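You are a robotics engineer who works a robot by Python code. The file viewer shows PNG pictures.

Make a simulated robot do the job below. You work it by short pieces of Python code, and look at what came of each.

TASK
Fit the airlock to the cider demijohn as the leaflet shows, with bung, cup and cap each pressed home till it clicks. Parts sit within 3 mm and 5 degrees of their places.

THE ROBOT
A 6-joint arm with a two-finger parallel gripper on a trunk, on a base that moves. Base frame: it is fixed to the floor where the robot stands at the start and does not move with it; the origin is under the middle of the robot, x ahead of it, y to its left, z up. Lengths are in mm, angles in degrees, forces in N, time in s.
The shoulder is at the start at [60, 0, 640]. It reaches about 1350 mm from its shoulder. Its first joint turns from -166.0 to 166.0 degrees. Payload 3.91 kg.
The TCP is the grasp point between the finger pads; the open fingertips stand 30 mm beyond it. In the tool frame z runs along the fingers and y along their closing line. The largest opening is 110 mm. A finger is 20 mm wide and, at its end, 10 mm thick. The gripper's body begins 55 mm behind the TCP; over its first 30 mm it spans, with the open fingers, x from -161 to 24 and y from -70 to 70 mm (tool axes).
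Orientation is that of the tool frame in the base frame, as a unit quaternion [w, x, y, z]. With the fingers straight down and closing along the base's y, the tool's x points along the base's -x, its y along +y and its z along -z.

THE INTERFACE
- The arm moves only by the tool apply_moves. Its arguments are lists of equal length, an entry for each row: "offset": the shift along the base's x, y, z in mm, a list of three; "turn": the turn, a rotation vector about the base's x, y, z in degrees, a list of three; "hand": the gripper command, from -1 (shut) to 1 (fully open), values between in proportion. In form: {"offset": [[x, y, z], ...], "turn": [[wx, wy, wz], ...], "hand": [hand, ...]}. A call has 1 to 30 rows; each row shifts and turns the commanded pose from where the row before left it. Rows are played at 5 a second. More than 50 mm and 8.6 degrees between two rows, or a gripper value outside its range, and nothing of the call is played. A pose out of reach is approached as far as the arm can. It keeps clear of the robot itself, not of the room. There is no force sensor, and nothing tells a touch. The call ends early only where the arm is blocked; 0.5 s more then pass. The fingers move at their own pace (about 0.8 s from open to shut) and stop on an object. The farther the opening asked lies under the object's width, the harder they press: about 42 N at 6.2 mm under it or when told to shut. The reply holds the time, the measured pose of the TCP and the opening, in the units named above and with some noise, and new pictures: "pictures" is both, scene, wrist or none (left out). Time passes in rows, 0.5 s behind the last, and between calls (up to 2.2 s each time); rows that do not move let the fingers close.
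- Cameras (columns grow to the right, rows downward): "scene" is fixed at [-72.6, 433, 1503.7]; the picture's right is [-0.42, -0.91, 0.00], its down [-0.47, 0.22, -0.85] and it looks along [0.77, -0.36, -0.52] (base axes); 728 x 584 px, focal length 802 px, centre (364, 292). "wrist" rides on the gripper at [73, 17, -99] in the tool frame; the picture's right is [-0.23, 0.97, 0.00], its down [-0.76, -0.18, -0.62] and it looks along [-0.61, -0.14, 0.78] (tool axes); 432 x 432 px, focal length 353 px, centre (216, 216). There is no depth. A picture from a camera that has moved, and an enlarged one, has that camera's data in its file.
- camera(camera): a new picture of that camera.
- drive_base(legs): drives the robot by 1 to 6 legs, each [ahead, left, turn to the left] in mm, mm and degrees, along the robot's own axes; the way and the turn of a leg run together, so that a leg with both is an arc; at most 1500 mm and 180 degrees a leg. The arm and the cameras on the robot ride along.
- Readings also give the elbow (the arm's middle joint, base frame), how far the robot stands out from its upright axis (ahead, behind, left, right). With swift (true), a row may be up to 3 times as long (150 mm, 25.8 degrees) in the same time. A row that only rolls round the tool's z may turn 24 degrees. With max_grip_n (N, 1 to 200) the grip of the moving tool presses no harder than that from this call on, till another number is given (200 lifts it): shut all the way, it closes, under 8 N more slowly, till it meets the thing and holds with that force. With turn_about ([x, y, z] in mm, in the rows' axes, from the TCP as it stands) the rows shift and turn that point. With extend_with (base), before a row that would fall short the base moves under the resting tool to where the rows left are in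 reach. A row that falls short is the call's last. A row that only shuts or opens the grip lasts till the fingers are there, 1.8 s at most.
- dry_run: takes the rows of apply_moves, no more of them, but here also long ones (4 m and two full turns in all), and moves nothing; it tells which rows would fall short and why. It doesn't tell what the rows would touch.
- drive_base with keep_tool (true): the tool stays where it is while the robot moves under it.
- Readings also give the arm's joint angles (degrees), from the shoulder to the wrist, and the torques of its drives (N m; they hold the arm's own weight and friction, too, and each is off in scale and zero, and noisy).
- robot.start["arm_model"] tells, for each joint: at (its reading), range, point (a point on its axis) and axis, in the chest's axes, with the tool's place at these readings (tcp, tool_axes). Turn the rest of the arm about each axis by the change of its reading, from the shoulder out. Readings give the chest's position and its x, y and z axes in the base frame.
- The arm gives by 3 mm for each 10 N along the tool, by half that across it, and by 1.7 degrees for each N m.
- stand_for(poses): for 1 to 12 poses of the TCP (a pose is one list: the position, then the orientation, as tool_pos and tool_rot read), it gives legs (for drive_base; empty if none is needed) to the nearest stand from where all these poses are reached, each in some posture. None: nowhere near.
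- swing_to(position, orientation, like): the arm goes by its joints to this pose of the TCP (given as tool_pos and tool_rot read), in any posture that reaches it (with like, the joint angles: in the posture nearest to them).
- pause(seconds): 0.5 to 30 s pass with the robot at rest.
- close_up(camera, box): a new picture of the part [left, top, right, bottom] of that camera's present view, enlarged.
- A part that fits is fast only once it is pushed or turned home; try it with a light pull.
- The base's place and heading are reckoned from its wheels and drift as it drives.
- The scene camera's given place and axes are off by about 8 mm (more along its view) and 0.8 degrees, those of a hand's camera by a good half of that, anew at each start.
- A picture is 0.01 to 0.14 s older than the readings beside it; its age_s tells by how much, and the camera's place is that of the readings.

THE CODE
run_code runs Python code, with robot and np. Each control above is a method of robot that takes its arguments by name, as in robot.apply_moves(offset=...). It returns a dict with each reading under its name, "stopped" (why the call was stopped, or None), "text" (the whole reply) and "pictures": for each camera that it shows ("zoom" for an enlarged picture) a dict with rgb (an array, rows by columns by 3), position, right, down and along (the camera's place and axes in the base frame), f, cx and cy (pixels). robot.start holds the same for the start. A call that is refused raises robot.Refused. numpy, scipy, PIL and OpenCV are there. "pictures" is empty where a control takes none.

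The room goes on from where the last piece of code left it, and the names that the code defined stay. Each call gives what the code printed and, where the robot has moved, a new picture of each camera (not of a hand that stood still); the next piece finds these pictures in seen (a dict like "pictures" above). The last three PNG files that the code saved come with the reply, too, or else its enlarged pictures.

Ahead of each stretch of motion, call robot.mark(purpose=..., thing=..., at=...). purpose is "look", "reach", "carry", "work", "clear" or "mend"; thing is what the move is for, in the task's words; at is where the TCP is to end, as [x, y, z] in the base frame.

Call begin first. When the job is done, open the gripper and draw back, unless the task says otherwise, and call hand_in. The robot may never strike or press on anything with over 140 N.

Request:
begin()

```text
The code runs in /workdir/runs/start0.
time: 0.0
tool_pos: [592.7, 44.6, 1014.9]
tool_rot: [-0.001, 0.0, 1.0, -0.001]
finger_gap: 109.7
joint angles: [-4.8, -6.2, 0.0, 102.3, 0.0, 83.8, 4.8]
joint torques: [1.2, -15.83, -0.09, -22.2, -0.54, -0.17, 0.12]
elbow: [40.8, -3.7, 1236.2]
robot x, y, heading: [1.3, -1.7, -0.1]
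stands out: [755.0, 305.0, 305.0, 305.0]
chest position: [61.6, 0.0, 639.0]
chest axes: [[1.0, 0.0, -0.0025], [0.0, 1.0, -0.0001], [0.0025, 0.0001, 1.0]]
at 0 s; pictures: scene, wrist
```

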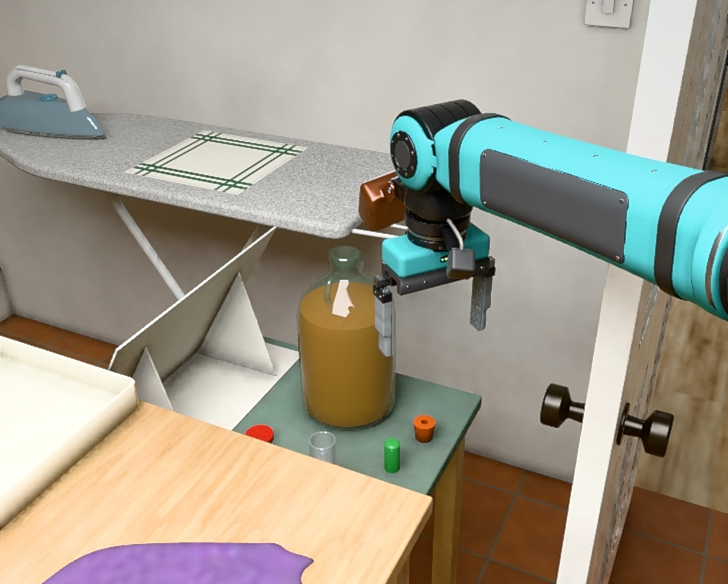

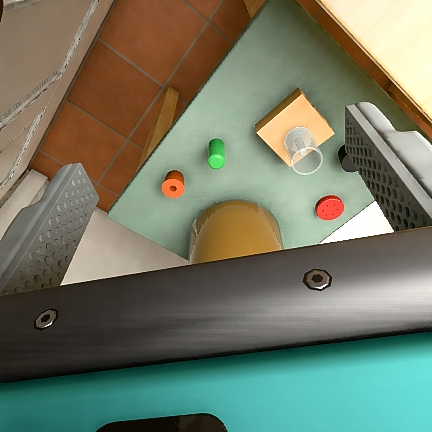

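```python
import json
print(robot.start.keys())
for k,v in robot.start.items():
    if k not in ('pictures','text'): print(k, v)
for k,p in robot.start['pictures'].items():
    print(k,{a:b for a,b in p.items() if a!='rgb'})
from PIL import Image
def sv(r,name,key='zoom'):
    p=r['pictures'][key]; Image.fromarray(p['rgb']).save(name); return p
z1=sv(robot.close_up(camera='scene',box=[220,370,460,530]),'z1.png')
z2=sv(robot.close_up(camera='scene',box=[90,210,330,450]),'z2.png')
z3=sv(robot.close_up(camera='wrist',box=[150,70,380,300]),'z3.png')
print({a:b for a,b in z1.items() if a!='rgb'},z1['rgb'].shape)
```

```text
dict_keys(['stopped', 'text', 'time', 'tool_pos', 'tool_rot', 'finger_gap', 'joint angles', 'joint torques', 'elbow', 'robot x, y, heading', 'stands out', 'chest position', 'chest axes', 'pictures', 'arm_model'])
stopped None
time 0.0
tool_pos [592.7, 44.6, 1014.9]
tool_rot [-0.001, 0.0, 1.0, -0.001]
finger_gap 109.7
joint angles [-4.8, -6.2, 0.0, 102.3, 0.0, 83.8, 4.8]
joint torques [1.2, -15.83, -0.09, -22.2, -0.54, -0.17, 0.12]
elbow [40.8, -3.7, 1236.2]
robot x, y, heading [1.3, -1.7, -0.1]
stands out [755.0, 305.0, 305.0, 305.0]
chest position [61.6, 0.0, 639.0]
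chest axes [[1.0, 0.0, -0.0025], [0.0, 1.0, -0.0001], [0.0025, 0.0001, 1.0]]
arm_model {'at': [-4.81, -6.19, 0.0, 102.27, -0.01, 83.84, 4.81], 'range': [[-164.0, 164.0], [-84.0, 118.0], [0.0, 0.0], [2.0, 147.0], [-164.0, 164.0], [-115.0, 115.0], [-172.0, 172.0]], 'point': [[-1.2, -0.1, -149.3], [-1.6, -0.1, 0.7], [-21.2, -1.7, 177.4], [-21.0, -1.7, 595.0], [157.3, 13.3, 622.9], [526.1, 44.3, 584.4], [526.4, 44.4, 514.4]], 'axis': [[0.0025, 0.0001, -1.0], [-0.0838, 0.9965, -0.0001], [0.0, 0.0, 0.0], [-0.0838, 0.9965, -0.0001], [0.9912, 0.0834, -0.1033], [-0.0838, 0.9965, -0.0002], [0.004, 0.0001, -1.0]], 'slides': [False, False, False, False, False, False, False], 'tcp': [526.9, 44.4, 379.4], 'tool_axes': [[-1.0, 0.0, -0.004], [0.0, 1.0, 0.0001], [0.004, 0.0001, -1.0]]}
scene {'position': array([ -72.6,  433. , 1503.7]), 'right': array([-0.4231, -0.9061,  0.    ]), 'down': array([-0.4736,  0.2212, -0.8525]), 'along': array([ 0.7725, -0.3607, -0.5227]), 'f': 802.3, 'cx': 364.0, 'cy': 292.0, 'age_s': 0.059}
wrist {'position': array([ 519.4,   60.8, 1113.6]), 'right': array([ 0.2273,  0.9739, -0.0014]), 'down': array([ 0.7626, -0.1771,  0.6222]), 'along': array([ 0.6056, -0.1425, -0.7829]), 'f': 353.4, 'cx': 216.0, 'cy': 216.0, 'age_s': 0.039}
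{'position': array([ -72.6,  433. , 1503.7]), 'right': array([-0.4231, -0.9061,  0.    ]), 'down': array([-0.4736,  0.2212, -0.8525]), 'along': array([ 0.7725, -0.3607, -0.5227]), 'f': 2433.5, 'cx': 436.8, 'cy': -187.3, 'age_s': 0.059} (584, 728, 3)
at 0 s; pictures: z1.png, z2.png, z3.png
```

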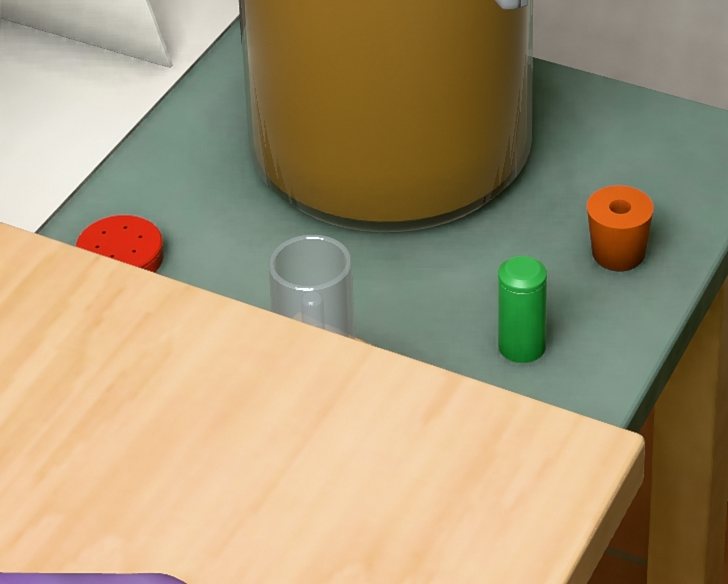

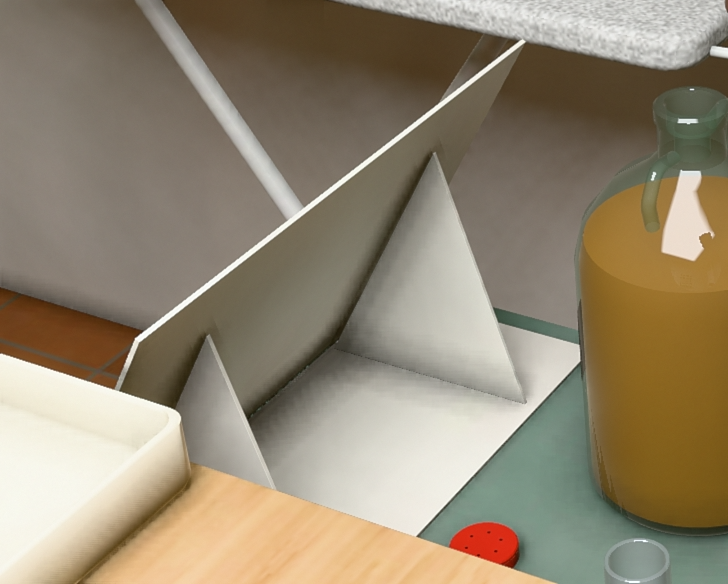

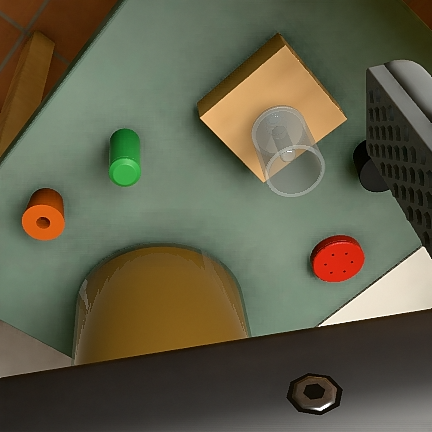

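```python
def ray(p,u,v):
    d=np.array(p['along'])+np.array(p['right'])*(u-p['cx'])/p['f']+np.array(p['down'])*(v-p['cy'])/p['f']
    return np.array(p['position'],float), d/np.linalg.norm(d)
def tri(*rs):
    A=np.zeros((3,3));b=np.zeros(3)
    for o,d in rs:
        M=np.eye(3)-np.outer(d,d);A+=M;b+=M@o
    x=np.linalg.solve(A,b)
    return x,[round(float(np.linalg.norm(np.cross(x-o,d))),1) for o,d in rs]
def atz(p,u,v,z):
    o,d=ray(p,u,v);return o+d*(z-o[2])/d[2]
def proj(p,X):
    q=np.array(X,float)-p['position'];
    return np.array([p['cx']+p['f']*(q@p['right'])/(q@p['along']),p['cy']+p['f']*(q@p['down'])/(q@p['along'])])
np.set_printoptions(precision=1,suppress=True)
S0=robot.start['pictures']['scene'];W0=robot.start['pictures']['wrist']
print('bung top',tri(ray(z1,620,206),ray(z3,43,222)))
print('green top',tri(ray(z1,523,270),ray(z3,125,173)))
print('cup top',tri(ray(z1,311,262),ray(z3,295,170)))
print('cap top',tri(ray(z1,120,240),ray(z3,338,261)))
print('table corner',tri(ray(S0,481,397),ray(W0,107,215)))
z4=sv(robot.close_up(camera='scene',box=[290,230,410,350]),'z4.png')
z5=sv(robot.close_up(camera='wrist',box=[250,80,370,230]),'z5.png')
z6=sv(robot.close_up(camera='scene',box=[330,90,530,370]),'z6.png')
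```

```text
bung top (array([826. , -92.1, 614.6]), [6.0, 6.0])
green top (array([775.7,  -5.1, 643.9]), [7.2, 7.2])
cup top (array([759.2, 118. , 712.7]), [7.9, 7.9])
cap top (array([922.6, 165.5, 616.6]), [9.4, 9.4])
table corner (array([ 898. , -257.2,  555.6]), [3.2, 3.2])
at 0 s; pictures: z4.png, z5.png, z6.png
```

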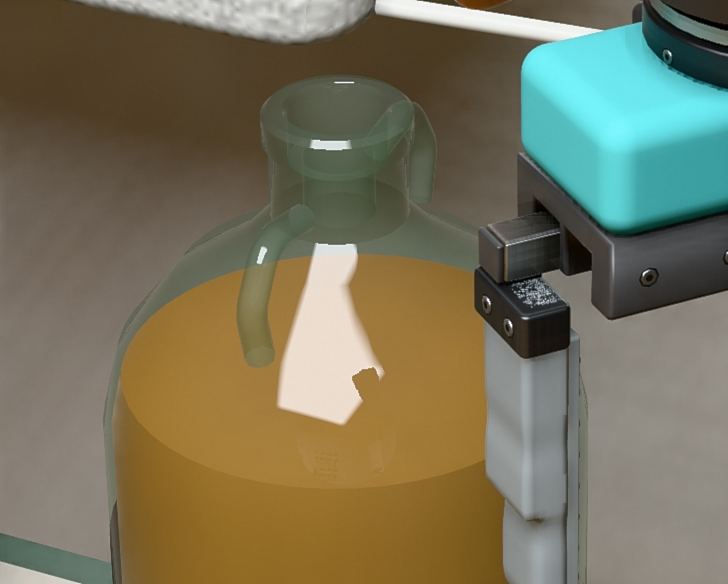

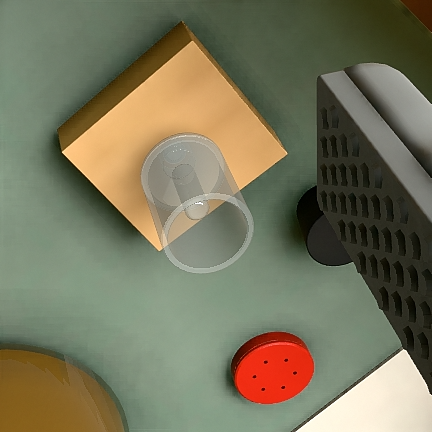

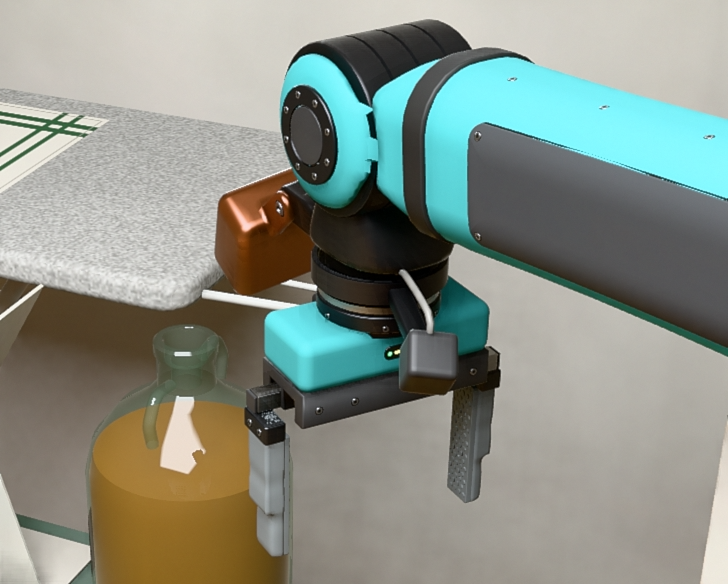

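```python
Image.fromarray(W0['rgb']).resize((1296,1296),Image.LANCZOS).save('w0.png')
Image.fromarray(S0['rgb']).resize((1456,1168),Image.LANCZOS).save('s0.png')
for z in (570,590,610):
    print(z)
    for n,(u,v) in dict(basecorner=(300,353),baseedge=(233,431),toe=(276,375),heel=(200,351),tabcorner=(481,397),tabnear=(432,492),jar_front=(349,430),bung=(424,440),green=(392,470)).items():
        print('  ',n,atz(S0,u,v,z))
    for n,(u,v) in dict(baseedge1=(318,245),baseedge2=(375,202),tabcorner=(107,215),tabedge=(268,0),bung=(173,180),green=(216,147)).items():
        print('  w',n,atz(W0,u,v,z))
```

```text
570
   basecorner [1151.5    1.4  570. ]
   baseedge [985.2 190.1 570. ]
   toe [1104.1   68.6  570. ]
   heel [1241.9  179.1  570. ]
   tabcorner [ 882.5 -249.9  570. ]
   tabnear [713.  -52.6 570. ]
   jar_front [902.4   6.5 570. ]
   bung [824.8 -99.3 570. ]
   green [783.5 -17.2 570. ]
  w baseedge1 [1064.1  152.9  570. ]
  w baseedge2 [975.2 264.4 570. ]
  w tabcorner [ 889.1 -245.8  570. ]
  w tabedge [600.2 111.8 570. ]
  w bung [840.8 -95.3 570. ]
  w green [793.9  -4.1 570. ]
590
   basecorner [1125.3   10.6  590. ]
   baseedge [962.6 195.3 590. ]
   toe [1078.9   76.4  590. ]
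   heel [1213.8  184.5  590. ]
   tabcorner [ 862.1 -235.3  590. ]
   tabnear [696.1 -42.2 590. ]
   jar_front [881.5  15.7 590. ]
   bung [805.5 -87.9 590. ]
   green [765.1  -7.6 590. ]
  w baseedge1 [1044.1  149.5  590. ]
  w baseedge2 [958.4 256.9 590. ]
  w tabcorner [ 875.5 -234.6  590. ]
  w tabedge [597.2 109.9 590. ]
  w bung [829.  -89.6 590. ]
  w green [783.8  -1.7 590. ]
610
   basecorner [1099.1   19.9  610. ]
   baseedge [939.9 200.5 610. ]
   toe [1053.7   84.2  610. ]
   heel [1185.6  189.9  610. ]
   tabcorner [ 841.6 -220.6  610. ]
   tabnear [679.3 -31.8 610. ]
   jar_front [860.6  24.8 610. ]
   bung [786.3 -76.5 610. ]
   green [746.8   2.1 610. ]
  w baseedge1 [1024.1  146.1  610. ]
  w baseedge2 [941.7 249.4 610. ]
  w tabcorner [ 861.9 -223.3  610. ]
  w tabedge [594.3 108.  610. ]
  w bung [817.2 -83.8 610. ]
  w green [773.7   0.7 610. ]
at 0 s; pictures: w0.png, s0.png
```

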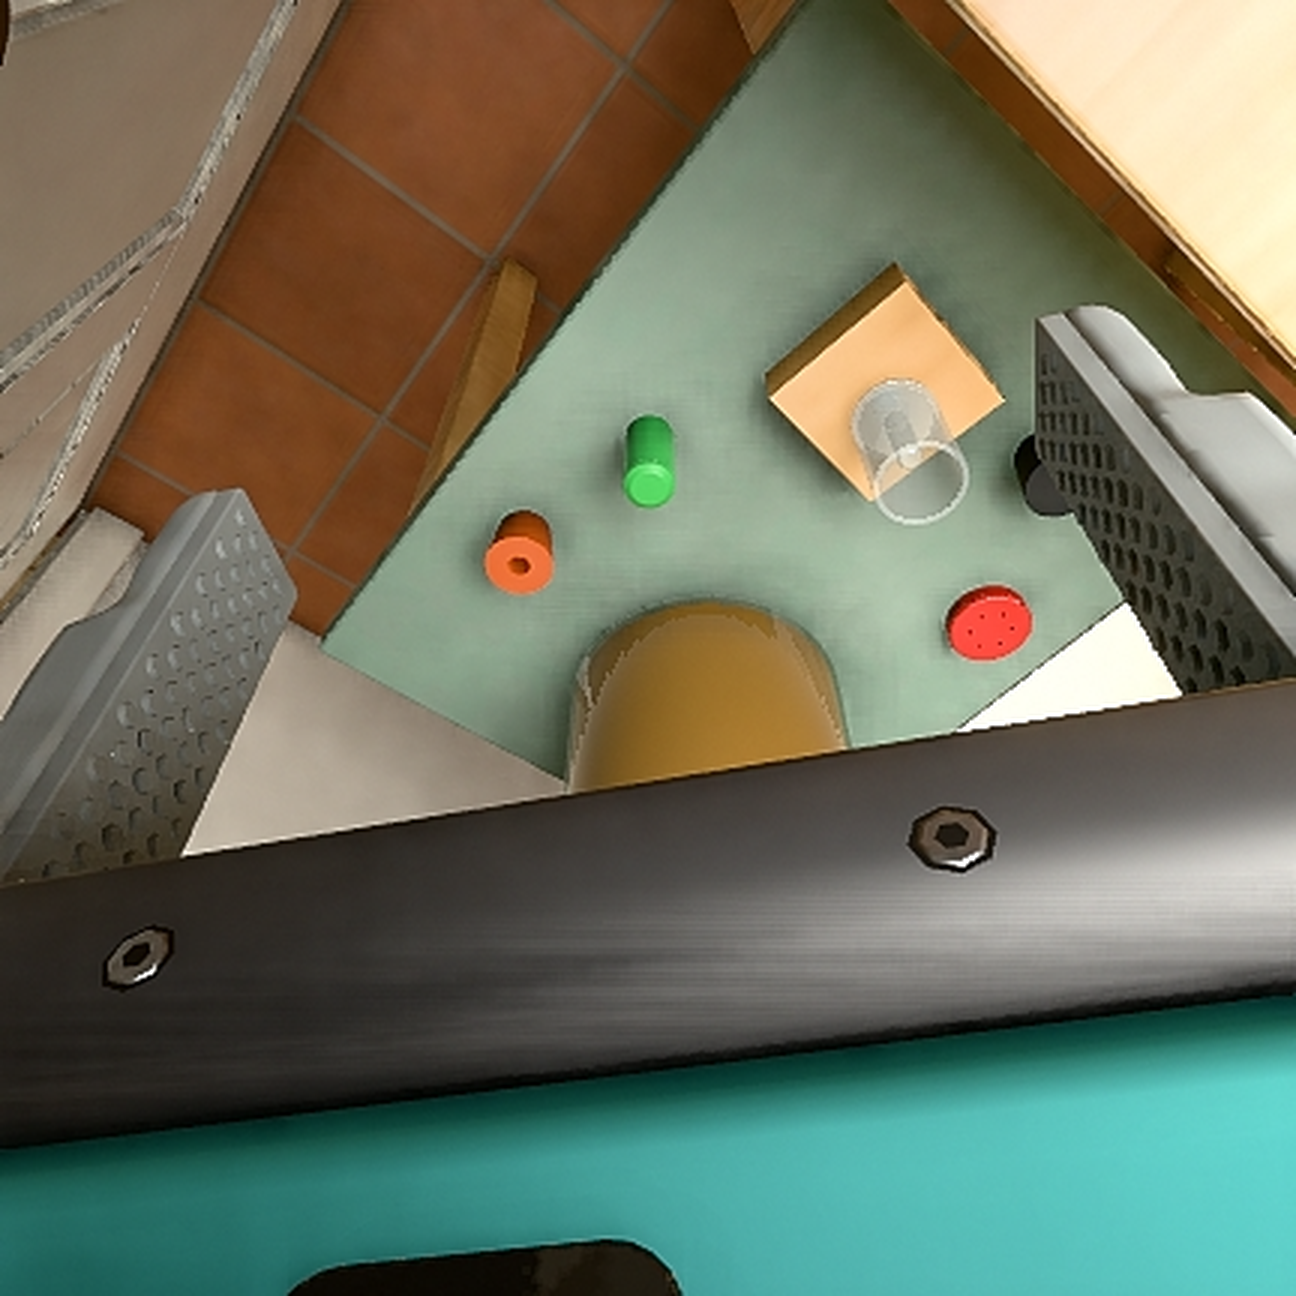

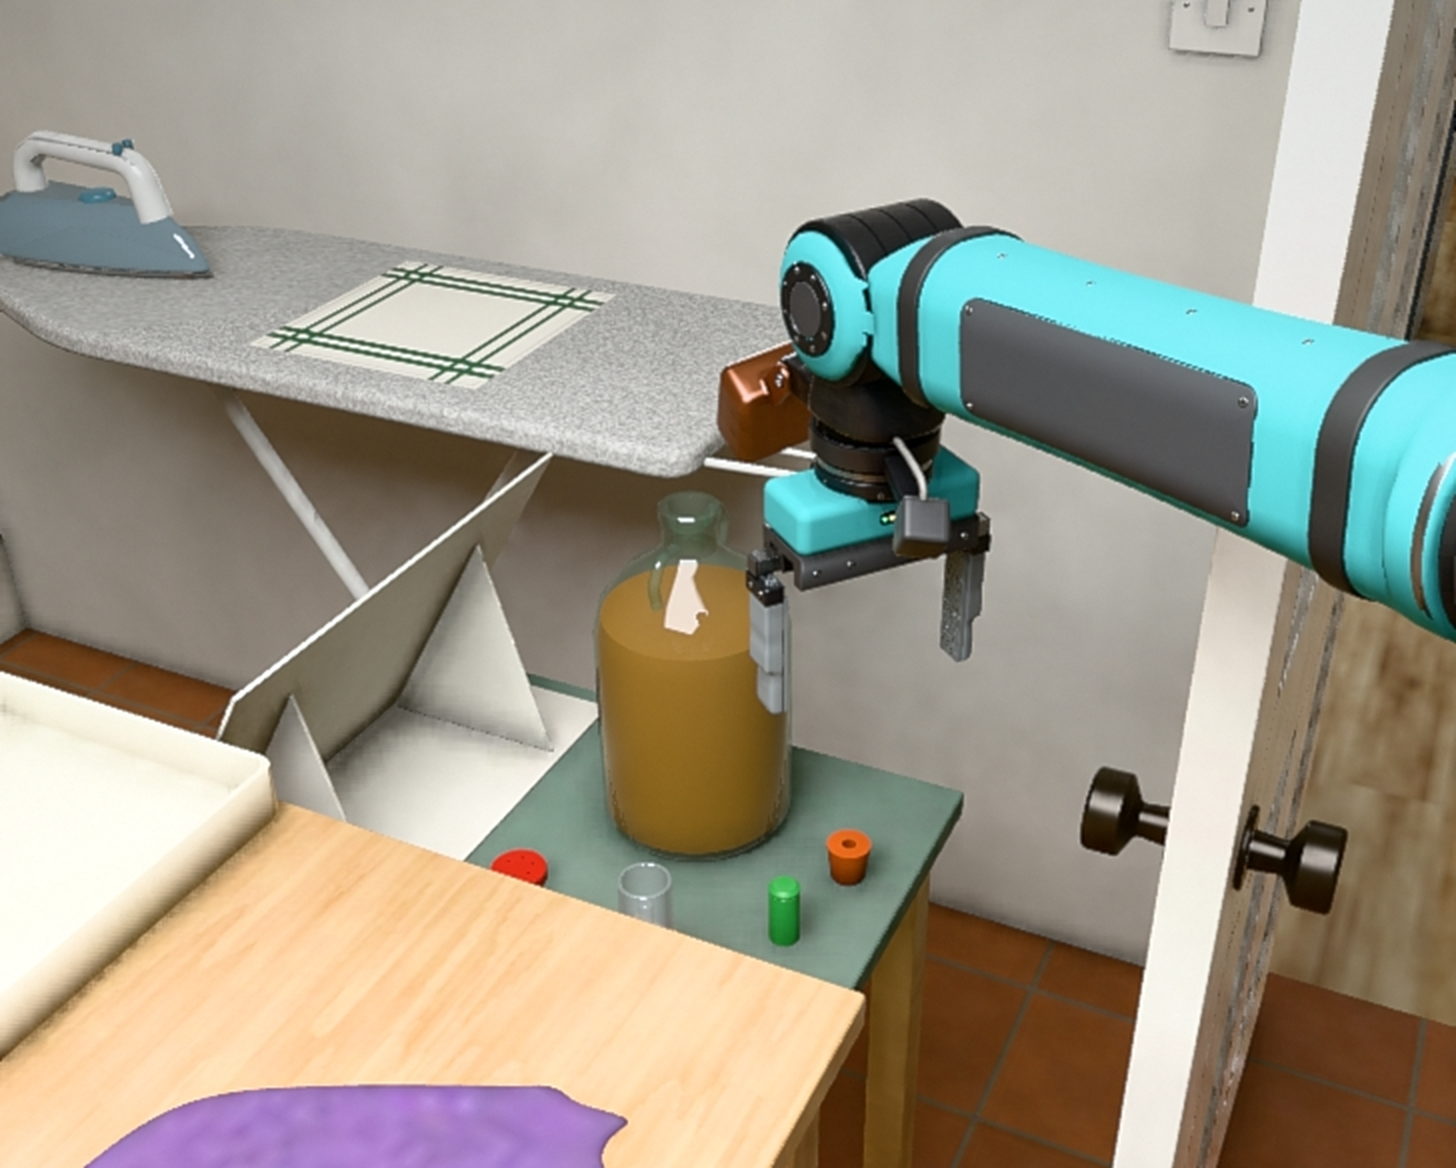

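```python
print('door bottom', atz(W0,345/3,0,0),atz(W0,90/3,505/3,0))
print('wall floor', atz(S0,930/2,903/2,0),atz(S0,1143/2,968/2,0),atz(S0,28/2,630/2,0),atz(W0,288/3,622/3,0))
print('knob',tri(ray(S0,1110/2,812/2),ray(W0,-8,8)))
print('table leg foot',atz(W0,515/3,262/3,0))
def line3(p1,a1,b1,p2,a2,b2):
    # points of line seen a1,b1 in p1, on the plane of the line a2-b2 in p2
    o2,d2=ray(p2,*a2);_,e2=ray(p2,*b2);n=np.cross(d2,e2)
    out=[]
    for q in (a1,b1):
        o,d=ray(p1,*q);t=((o2-o)@n)/(d@n);out.append(o+t*d)
    return out
print('counter edge',line3(S0,(278/2,802/2),(863/2,993/2),W0,(960/3,0),(1296/3,340/3)))
for z in (750,800,850,900): print(z,atz(S0,863/2,993/2,z),atz(S0,278/2,802/2,z),atz(S0,780/2,1168/2,z),atz(W0,960/3,0,z),atz(W0,1296/3,340/3,z))
for z in (800,850,900,950): print('iron board',z,atz(S0,680/2,465/2,z),atz(S0,80/2,335/2,z),atz(S0,780/2,310/2,z),atz(S0,260/2,228/2,z))
# leaflet
toe=atz(S0,552/2,750/2,575);heel=atz(S0,398/2,705/2,575)
def onplane(p,u,v,X,n):
    o,d=ray(p,u,v);return o+d*((X-o)@n)/(d@n)
bb=(heel-toe)/np.linalg.norm(heel-toe);aa=np.cross(bb,[0,0,1])
apex=onplane(S0,480/2,546/2,heel,aa);print(toe,heel,apex,bb*100)
nn=np.cross(aa,apex-heel);nn/=np.linalg.norm(nn);print(nn*100)
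print(onplane(S0,552/2,454/2,heel,nn),onplane(S0,232/2,695/2,heel,nn))
```

```text
door bottom [ 590.8 -238.6    0. ] [1012.  -750.8    0. ]
wall floor [1285.3 -502.9    0. ] [1064.9 -688.7    0. ] [2520.4  545.5    0. ] [1231.  -593.7    0. ]
knob (array([519.5, -89.6, 870.8]), [10.5, 10.5])
table leg foot [ 849.8 -160.1    0. ]
counter edge [array([837.4, 348.8, 800.9]), array([509.5,  73.5, 804.7])]
750 [555.   45.4 750. ] [903.4 342.7 750. ] [458.  152.9 750. ] [583.9 139.7 750. ] [716.6 250.9 750. ]
800 [513.4  71.1 800. ] [838.6 348.6 800. ] [422.8 171.5 800. ] [575.  128.8 800. ] [689.4 224.7 800. ]
850 [471.7  96.8 850. ] [773.9 354.6 850. ] [387.6 190.1 850. ] [566.2 118.  850. ] [662.3 198.6 850. ]
900 [430.1 122.5 900. ] [709.1 360.6 900. ] [352.4 208.6 900. ] [557.3 107.1 900. ] [635.2 172.5 900. ]
iron board 800 [1183.7 -103.   800. ] [1760.2  380.5  800. ] [1494.2 -365.3  800. ] [2039.1  126.   800. ]
iron board 850 [1094.4  -64.9  850. ] [1630.   384.3  850. ] [1382.8 -308.6  850. ] [1889.1  147.9  850. ]
iron board 900 [1005.2  -26.9  900. ] [1499.8  388.   900. ] [1271.5 -251.9  900. ] [1739.   169.7  900. ]
iron board 950 [915.9  11.2 950. ] [1369.6  391.7  950. ] [1160.2 -195.1  950. ] [1589.   191.5  950. ]
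[1097.8   70.5  575. ] [1230.8  183.5  575. ] [1143.6  109.4  783.9] [76.2 64.8  0. ]
[-66.8 -56.8 -48. ]
[1163.9   30.2  849.4] [856.9 363.3 882.6]
at 0 s; pictures: none, as the robot has not moved
```

```python
from scipy.spatial.transform import Rotation as Rot
A=np.array([0.645,-0.764,0]);B=np.array([0.764,0.645,0]);Z=np.array([0,0,1.])
def ab(X): return np.array([X@A,X@B,X[2]])
def xy(a,b,z): return A*a+B*b+Z*z
def Rq(q): return Rot.from_quat([q[1],q[2],q[3],q[0]])
def show(r):
    for k in ('stopped','time','tool_pos','tool_rot','finger_gap','joint angles','joint torques','elbow','robot x, y, heading'):
        print(k,r.get(k))
c=xy(-50,100,0);th=np.radians(40)
v=Rot.from_rotvec([0,0,-th/2]).apply(c)/(np.sin(th/2)/(th/2))
end=c+Rot.from_rotvec([0,0,th]).apply([592.7,44.6,1014.9])
print(v,end)
robot.mark(purpose='look',thing='leaflet',at=[float(x) for x in end])
r=robot.drive_base(legs=[[float(v[0]),float(v[1]),40]])
print(r['text'])
for k,p in r['pictures'].items(): print(k,{a:b for a,b in p.items() if a!='rgb'})
```

```text
[78.2 83.1  0. ] [ 469.5  517.8 1014.9]
time: 2.3
tool_pos: [465.8, 518.5, 1015.1]
tool_rot: [-0.001, -0.344, 0.939, -0.001]
finger_gap: 109.7
joint angles: [-4.8, -6.2, 0.0, 102.3, -0.1, 83.9, 4.8]
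joint torques: [1.7, -15.97, 0.24, -22.79, -0.4, -0.08, 0.1]
elbow: [75.9, 127.8, 1236.7]
robot x, y, heading: [41.8, 105.8, 39.8]
stands out: [755.0, 305.0, 305.0, 305.0]
chest position: [89.2, 142.3, 638.5]
chest axes: [[0.7656, 0.6433, -0.0024], [-0.6433, 0.7656, 0.0], [0.0018, 0.0015, 1.0]]
scene {'position': array([ -72.6,  433. , 1503.7]), 'right': array([-0.4, -0.9,  0. ]), 'down': array([-0.5,  0.2, -0.9]), 'along': array([ 0.8, -0.4, -0.5]), 'f': 802.3, 'cx': 364.0, 'cy': 292.0, 'age_s': 0.043}
at 2 s; pictures: scene, wrist
```

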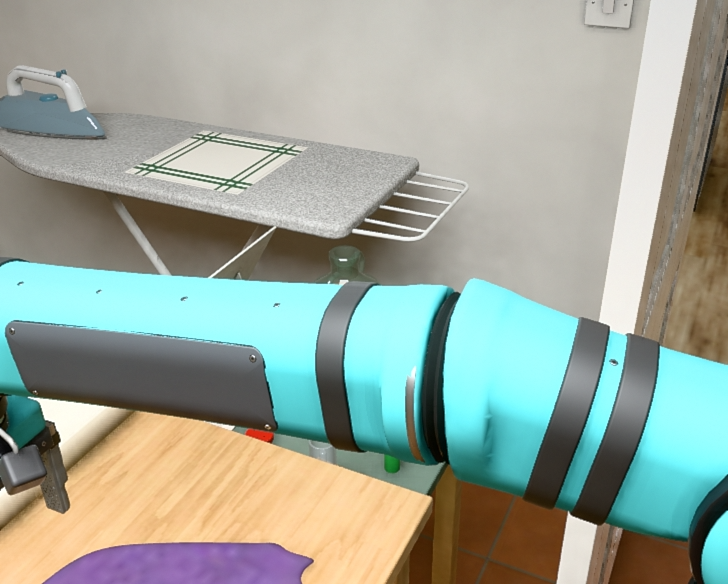

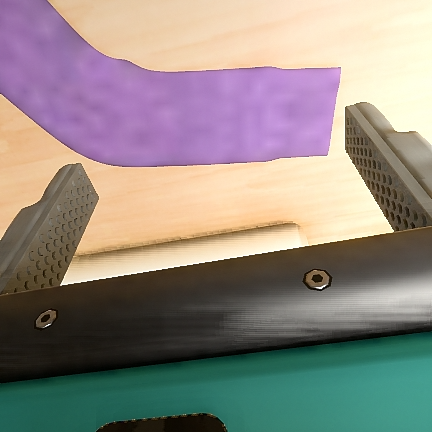

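```python
import cv2
from scipy.optimize import minimize
R0=Rq(robot.start['tool_rot']);P0=np.array(robot.start['tool_pos'])
camP=R0.inv().apply(W0['position']-P0);camR=R0.inv().apply(np.array([W0['right'],W0['down'],W0['along']]))
print(camP,camR*100)
def wcam(P,R):
    ax=R.apply(camR);return dict(position=P+R.apply(camP),right=ax[0],down=ax[1],along=ax[2],f=353.4,cx=216,cy=216)
Rdown=Rot.from_quat([0,1,0,0])
def Ryaw(y): return Rot.from_rotvec([0,0,np.radians(y)])*Rdown
vis=np.array([[0,0],[432,0],[432,130],[345,100],[348,170],[392,230],[60,286],[99,200],[80,160],[0,220]],np.float32)
print(ab(np.array([1163.9,30.2,849.4])),ab(np.array([856.9,363.3,882.6])),ab(heel),ab(apex))
corn=[xy(275,900,870),xy(730,900,870),xy(730,1065,578),xy(275,1065,578)]
cen=np.mean(corn,0);nl=B*0.877+Z*0.48
sh=np.array(r['chest position'])
def ev(x):
    P=xy(*x[:3]);R=Rot.from_rotvec(np.radians(A*x[4]+B*x[5]))*Ryaw(x[3]);c=wcam(P,R)
    m=min(cv2.pointPolygonTest(vis,tuple(map(float,proj(c,q))),True) for q in corn)
    wc=P-R.apply([0,0,205]);d=np.linalg.norm(wc-sh)
    v=c['position']-cen;ang=np.degrees(np.arcsin(v@nl/np.linalg.norm(v)))
    return m,d,ang,ab(c['position']),P,R
for yaw in (-50,-75,-100,-115,-130):
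    best=None
    for t in range(6):
        def cost(y):
            x=[y[0],y[1],y[2],yaw,y[3]/5,y[4]/5];m,d,ang,c,P,R=ev(x)
            return -ang+0.5*max(0,8-m)+max(0,d-1120)+0.2*max(0,270-c[0])+max(0,1040-P[2])
        s=minimize(cost,np.array([380,1000,1080,0,0])+np.random.randn(5)*40,method='Nelder-Mead',options=dict(maxiter=1500,initial_simplex=None))
        if best is None or s.fun<best.fun:best=s
    y=best.x;x=[y[0],y[1],y[2],yaw,y[3]/5,y[4]/5];print(np.array(x),[np.round(q,1) for q in ev(x)[:4]])
```

```text
[ 73.5  16.  -98.6] [[-22.7  97.4  -0.1]
 [-76.1 -17.8 -62.3]
 [-60.7 -14.1  78.2]]
[727.6 908.7 849.4] [275.1 889.  882.6] [ 653.6 1058.7  575. ] [654.  944.3 783.9]
[ 338.7  830.4 1368.5  -50.    38.3    2.8] [np.float64(8.0), np.float64(1117.0), np.float64(12.8), array([ 270. ,  780.6, 1459.2])]
[ 350.   862.5 1311.   -75.    29.2    2. ] [np.float64(-7.5), np.float64(1120.0), np.float64(17.5), array([ 293.9,  853.7, 1421.3])]
[ 322.7  967.3 1190.9 -100.    18.3   -9.8] [np.float64(4.6), np.float64(1105.2), np.float64(28.1), array([ 270. , 1000.6, 1298.1])]
[ 296.7 1091.4 1042.  -115.     1.2  -30.3] [np.float64(-2.1), np.float64(1121.0), np.float64(42.9), array([ 232.4, 1162.7, 1120.4])]
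[ 313.1 1072.9 1042.3 -130.    -0.7  -27.9] [np.float64(-13.9), np.float64(1118.8), np.float64(43.4), array([ 270. , 1148.8, 1130.1])]
at 2 s; pictures: none, as the robot has not moved
```

```python
yaw=-108;best=None
for t in range(10):
    def cost(y):
        x=[y[0],y[1],y[2],yaw,y[3]/5,y[4]/5];m,d,ang,c,P,R=ev(x)
        return -ang+1.0*max(0,6-m)+max(0,d-1115)+0.5*max(0,275-c[0])+max(0,1060-P[2])
    s=minimize(cost,np.array([310,1020,1130,50,-90])+np.random.randn(5)*30,method='Nelder-Mead',options=dict(maxiter=2500))
    if best is None or s.fun<best.fun:best=s
y=best.x;xl=[y[0],y[1],y[2],yaw,y[3]/5,y[4]/5];print(np.array(xl),[np.round(q,1) for q in ev(xl)[:4]])
PL,RL=ev(xl)[4:]
print([proj(wcam(PL,RL),q) for q in corn])
# commanded pose bookkeeping
cmd=dict(P=np.array(r['tool_pos']),R=Rq(r['tool_rot']),h=1.0)
def g2h(g): return float(np.clip(g/55-1,-1,1))
def plan(wps,step=40,astep=7.5,ease=True,start=None):
    """wps: list of (P,R,hand); rows along a polyline, eased at both ends"""
    s=start or cmd
    Ps=[s['P']]+[np.array(w[0],float) for w in wps];Rs=[s['R']]+[w[1] for w in wps];Hs=[s['h']]+[w[2] for w in wps]
    L=[max(np.linalg.norm(Ps[i+1]-Ps[i])/step,np.degrees((Rs[i+1]*Rs[i].inv()).magnitude())/astep,1e-6) for i in range(len(wps))]
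    T=np.r_[0,np.cumsum(L)]
    n=max(1,int(np.ceil(T[-1]+(1.0 if ease and T[-1]>2 else 0)-1e-6)))
    w=np.ones(n)
    if ease and n>3: w[0]=w[-1]=0.5
    ts=np.cumsum(w)/w.sum()*T[-1]
    off=[];turn=[];hand=[];p,q=Ps[0],Rs[0]
    for t in ts:
        i=min(np.searchsorted(T,t-1e-9)-1,len(wps)-1);i=max(i,0);f=(t-T[i])/L[i]
        P=Ps[i]+f*(Ps[i+1]-Ps[i]);R=Rot.from_rotvec((Rs[i+1]*Rs[i].inv()).as_rotvec()*f)*Rs[i]
        off.append([float(x) for x in P-p]);turn.append([float(x) for x in np.degrees((R*q.inv()).as_rotvec())]);hand.append(float(np.clip(Hs[i]+f*(Hs[i+1]-Hs[i]),-1,1)));p,q=P,R
    return dict(offset=off,turn=turn,hand=hand)
def go(rows,**kw):
    r=robot.apply_moves(**rows,**kw)
    for o,t in zip(rows['offset'],rows['turn']):
        cmd['P']=cmd['P']+np.array(o);cmd['R']=Rot.from_rotvec(np.radians(t))*cmd['R']
    cmd['h']=rows['hand'][-1]
    if r['stopped']: print('STOPPED',r['text'])
    return r
rows=plan([(PL,RL,1.0)],step=45,astep=8)
print(len(rows['hand']));print(robot.dry_run(**rows)['text'])
```

```text
[ 339.2 1039.5 1126.6 -108.    13.3  -22.7] [np.float64(6.0), np.float64(1115.0), np.float64(36.4), array([ 275. , 1087.2, 1221.3])]
[array([  6. , 207.9]), array([331.3, 218.4]), array([266.9,  78.9]), array([12.1,  6.3])]
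20
every row is in reach
at 2 s; pictures: scene, wrist
```

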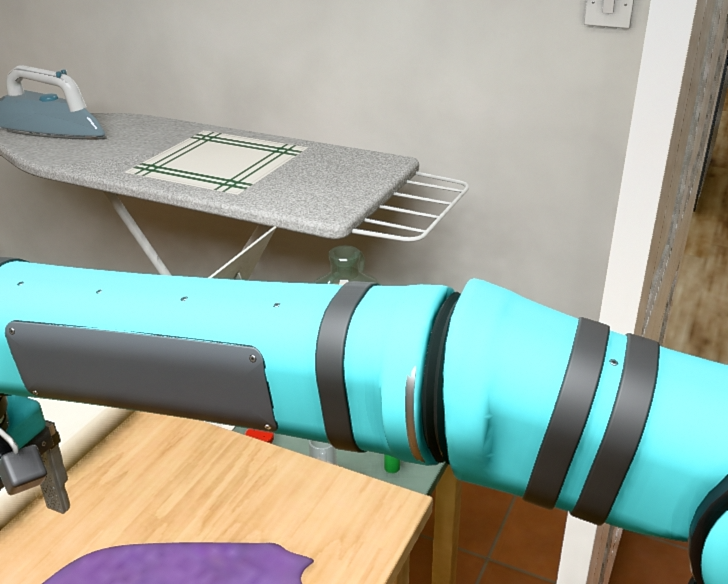

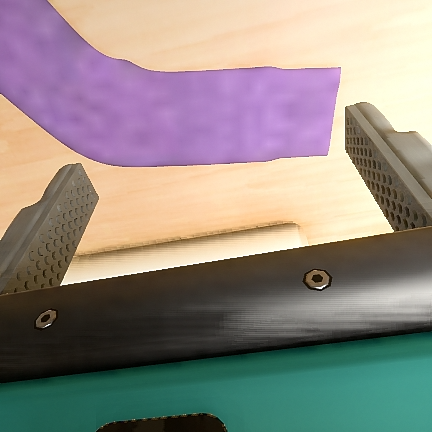

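```python
robot.mark(purpose='look',thing='leaflet',at=[float(x) for x in PL])
r=go(rows,pictures='both');show(r)
W1=r['pictures']['wrist'];S1=r['pictures']['scene']
Image.fromarray(W1['rgb']).resize((1080,1080),Image.LANCZOS).save('w1.png')
```

```text
stopped None
time 7.5
tool_pos [1014.8, 412.6, 1129.8]
tool_rot [0.188, 0.789, 0.57, 0.129]
finger_gap 109.7
joint angles [20.3, 35.8, 0.0, 34.9, -16.3, 88.2, 125.5]
joint torques [0.34, -53.0, 0.79, -20.44, -0.87, -0.27, -0.11]
elbow [448.9, 269.1, 1096.2]
robot x, y, heading [41.8, 105.7, 39.8]
at 8 s; pictures: scene, wrist, w1.png
```

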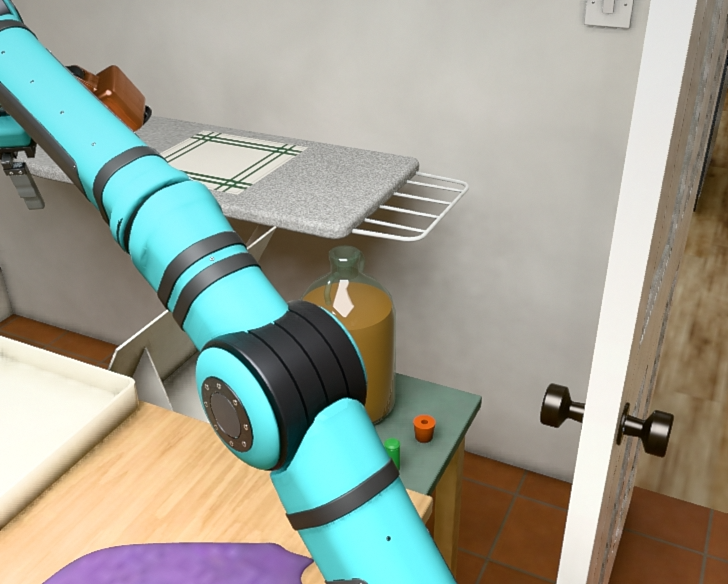

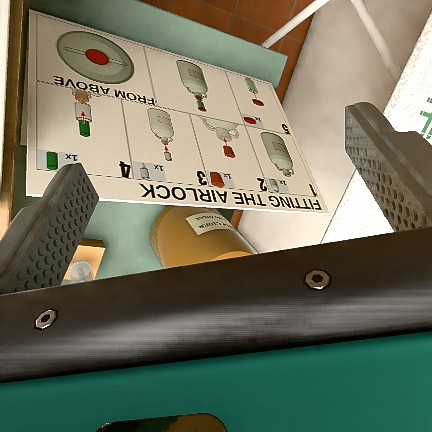

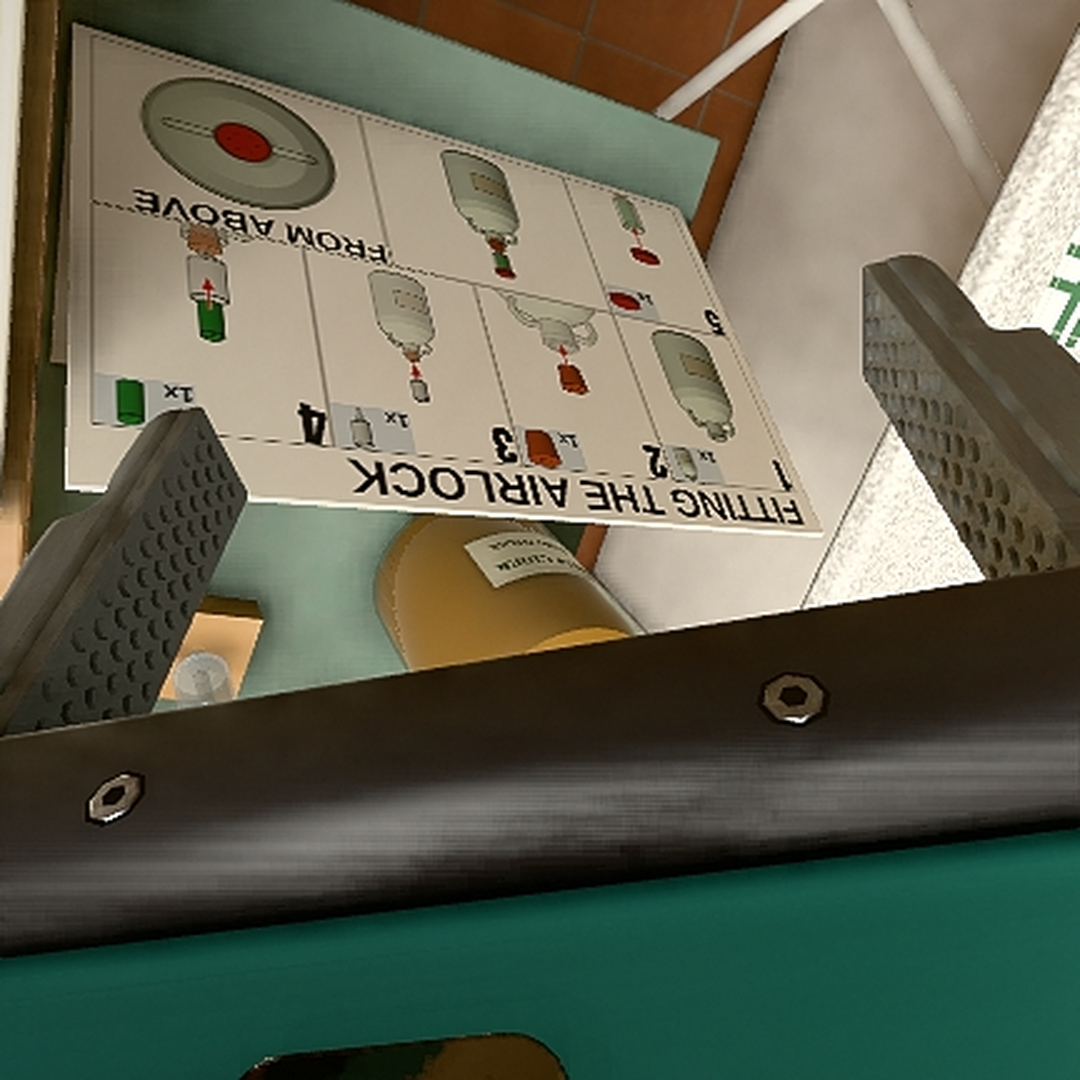

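```python
src=np.float32([[822,536],[66,490],[73,23],[678,207]])/2.5
Wd,Hd=1800,1300
H=cv2.getPerspectiveTransform(np.float32([[0,0],[Wd,0],[Wd,Hd],[0,Hd]]),src)
out=np.zeros((Hd,Wd,3),np.uint8)
gx,gy=np.meshgrid(np.arange(Wd),np.arange(Hd));q=np.stack([gx,gy,np.ones_like(gx)],-1)@H.T;U=q[...,0]/q[...,2];V=q[...,1]/q[...,2]
for l in range(20,330,80):
    for t in range(0,220,76):
        if l>=260 and t==0: continue
        z=robot.close_up(camera='wrist',box=[l-4,max(t-4,0),l+84,max(t-4,0)+88])['pictures']['zoom']
        k=z['f']/W1['f']
        mu=((U-216)*k+z['cx']).astype(np.float32);mv=((V-216)*k+z['cy']).astype(np.float32)
        m=(mu>2)&(mu<429)&(mv>2)&(mv<429)
        out[m]=cv2.remap(z['rgb'],mu,mv,cv2.INTER_CUBIC)[m]
Image.fromarray(out).save('leaf.png')
Image.fromarray(out[100:720,400:1800]).save('leaf_a.png')
Image.fromarray(out[650:1300,0:1150]).save('leaf_b.png')
```

```text
at 8 s; pictures: leaf.png, leaf_a.png, leaf_b.png
```

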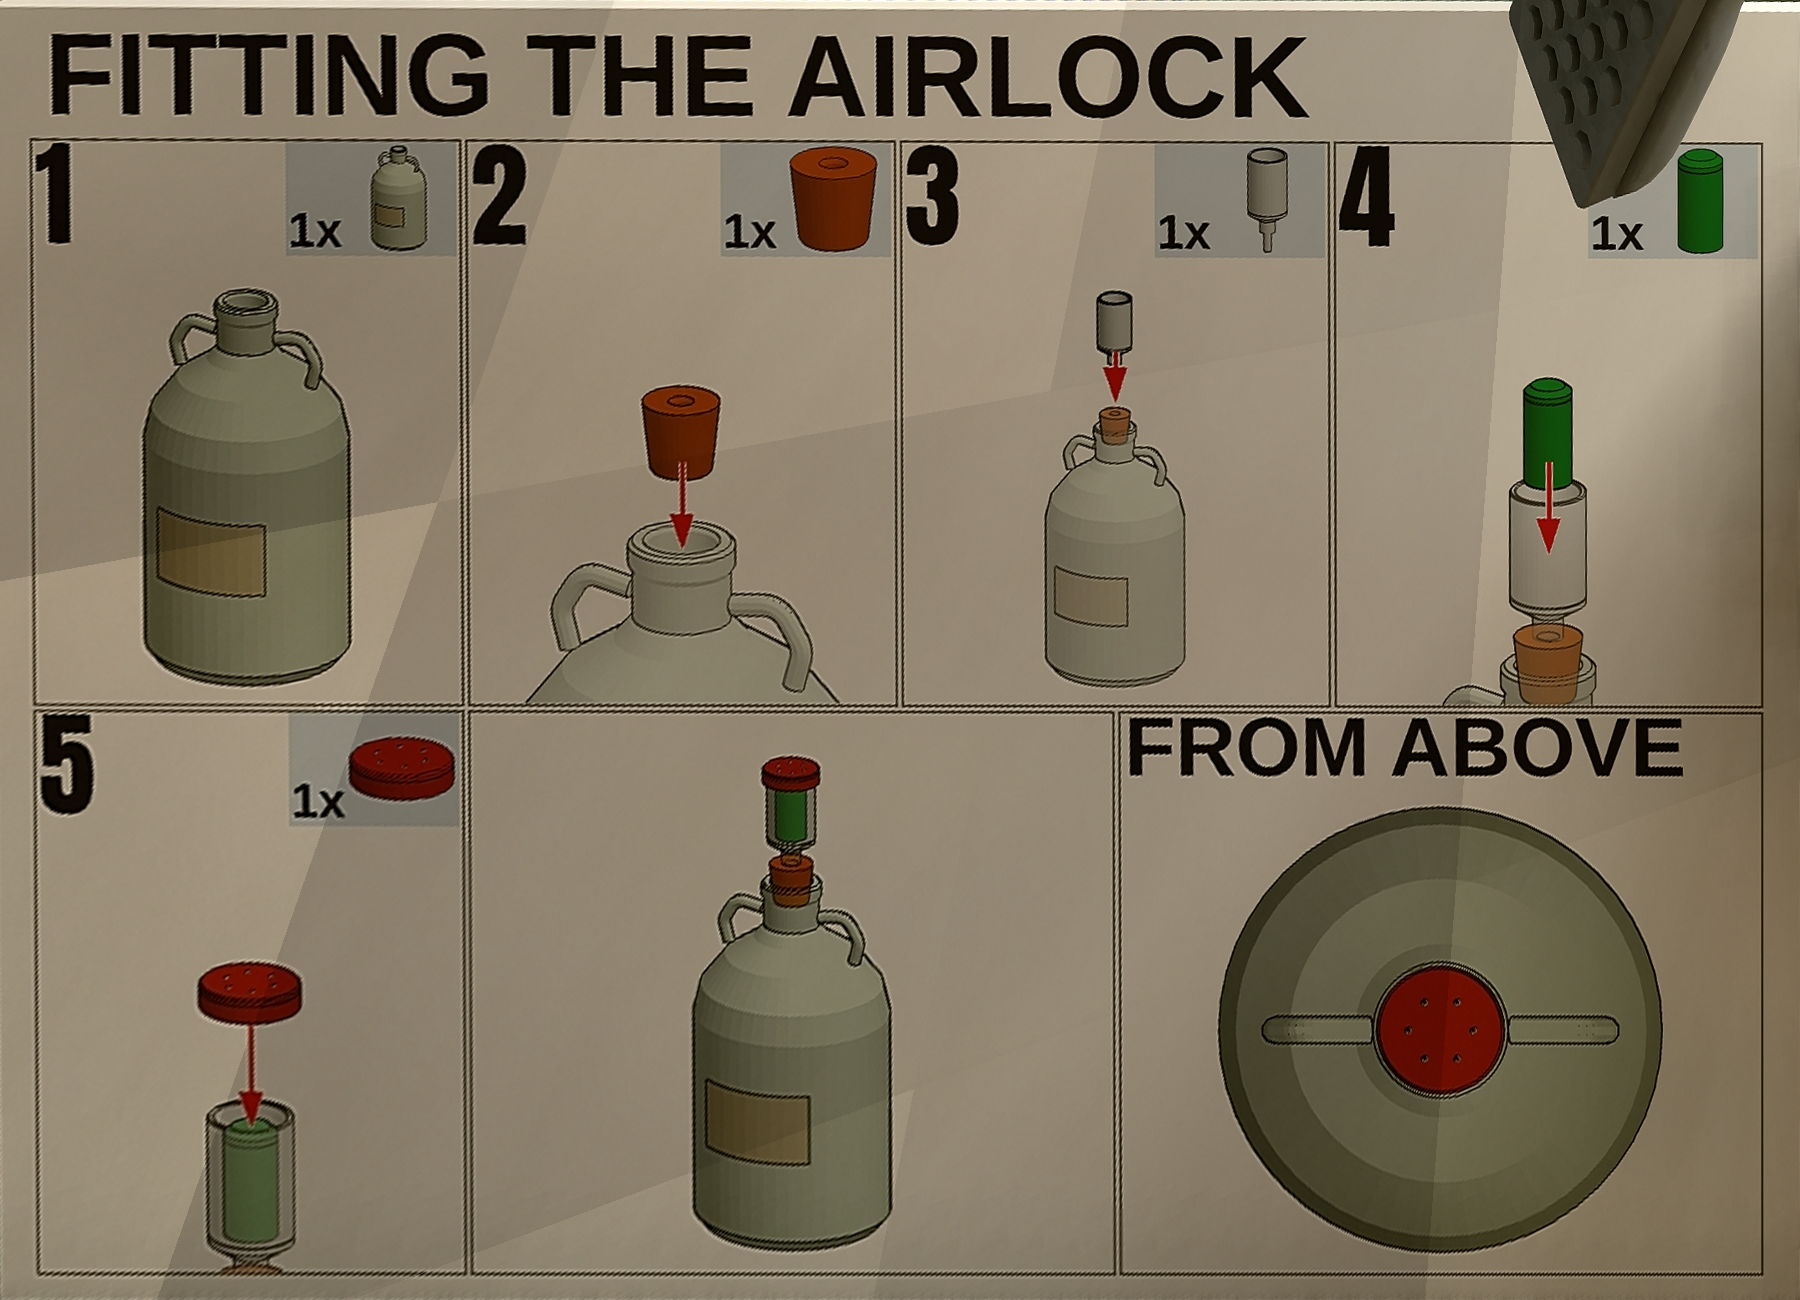

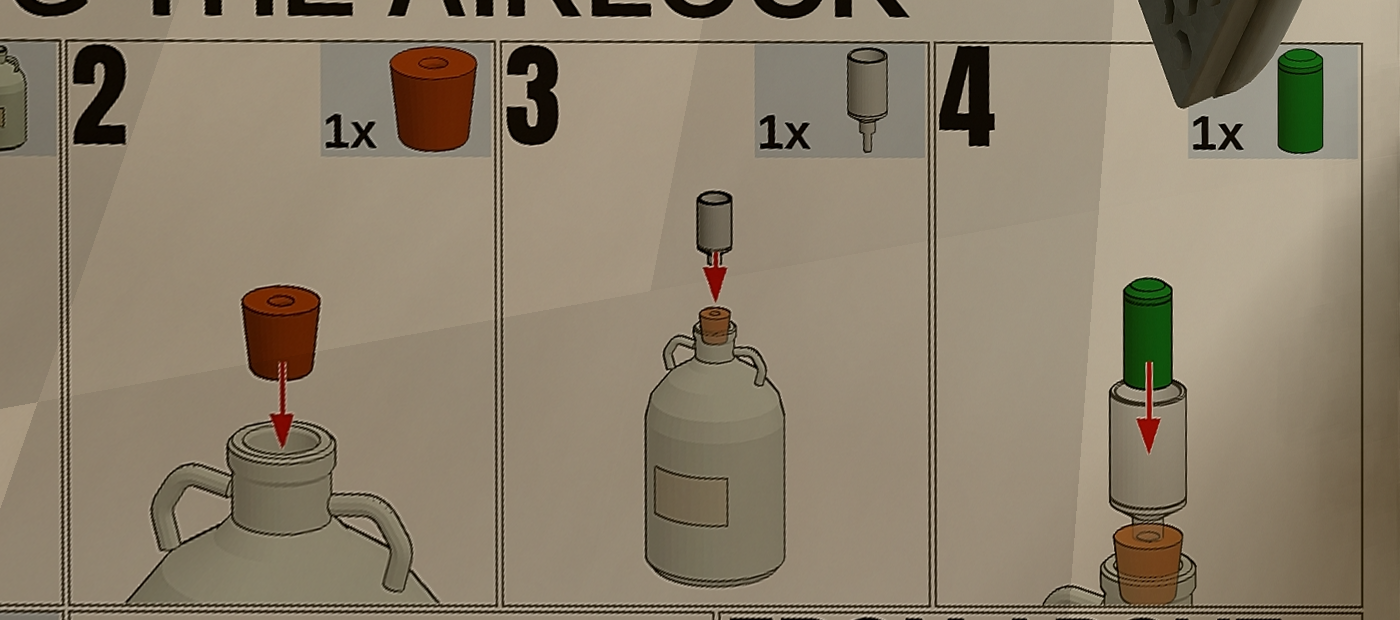

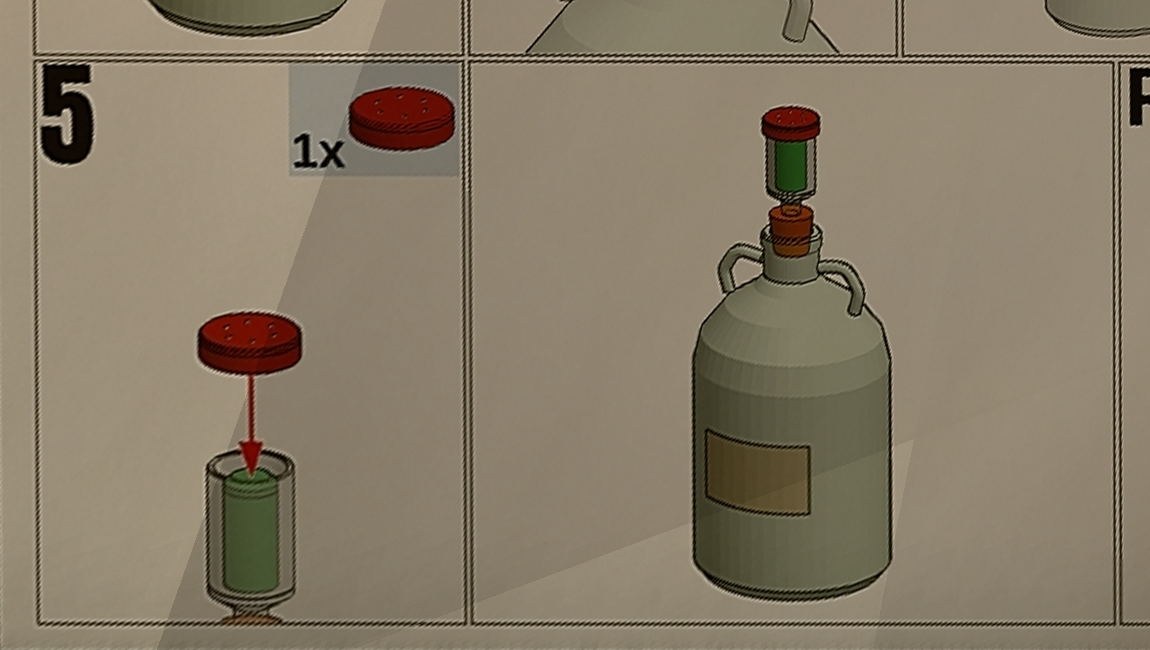

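```python
def cu(cam,box,name=None):
    z=robot.close_up(camera=cam,box=[int(round(b)) for b in box]);p=z['pictures']['zoom']
    if name: Image.fromarray(p['rgb']).save(name)
    return p
def sheet(ps,name,cols=2,s=1.5):
    ims=[cv2.resize(p['rgb'] if isinstance(p,dict) else p,None,fx=s,fy=s,interpolation=cv2.INTER_CUBIC) for p in ps]
    h=max(i.shape[0] for i in ims);w=max(i.shape[1] for i in ims);rws=-(-len(ims)//cols)
    o=np.zeros((h*rws,w*cols,3),np.uint8)
    for k,i in enumerate(ims): o[(k//cols)*h:(k//cols)*h+i.shape[0],(k%cols)*w:(k%cols)*w+i.shape[1]]=i
    Image.fromarray(o).save(name)
fL=cu('wrist',[10,150,130,270]);fR=cu('wrist',[320,90,432,202])
sheet([fL,fR],'f.png',s=2)
w1a=cu('wrist',[50,225,122,297]);w1b=cu('wrist',[240,30,312,102]);w1c=cu('wrist',[280,170,352,242]);w1d=cu('wrist',[0,160,72,232])
sheet([w1a,w1b,w1c,w1d],'g.png',s=1.5)
s1f=cu('scene',[0,120,121,217],'s1f.png')
pose1=(np.array(r['tool_pos']),Rq(r['tool_rot']))
for p in (fL,fR,w1a,w1b,w1c,w1d,s1f):print(p['f'],p['cx'],p['cy'],p['position'])
print(W1['position'],wcam(*pose1)['position'])
```

```text
1272.3 741.6 237.6 [1010.9  490.7 1224.8]
1363.1 -401.1 486.0 [1010.9  490.7 1224.8]
2120.4 996.0 -54.0 [1010.9  490.7 1224.8]
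2120.4 -144.0 1116.0 [1010.9  490.7 1224.8]
2120.4 -384.0 276.0 [1010.9  490.7 1224.8]
2120.4 1296.0 336.0 [1010.9  490.7 1224.8]
4826.8 2190.0 1035.0 [ -72.6  433.  1503.7]
[1010.9  490.7 1224.8] [1010.5  492.6 1224.4]
at 8 s; pictures: f.png, g.png, s1f.png
```

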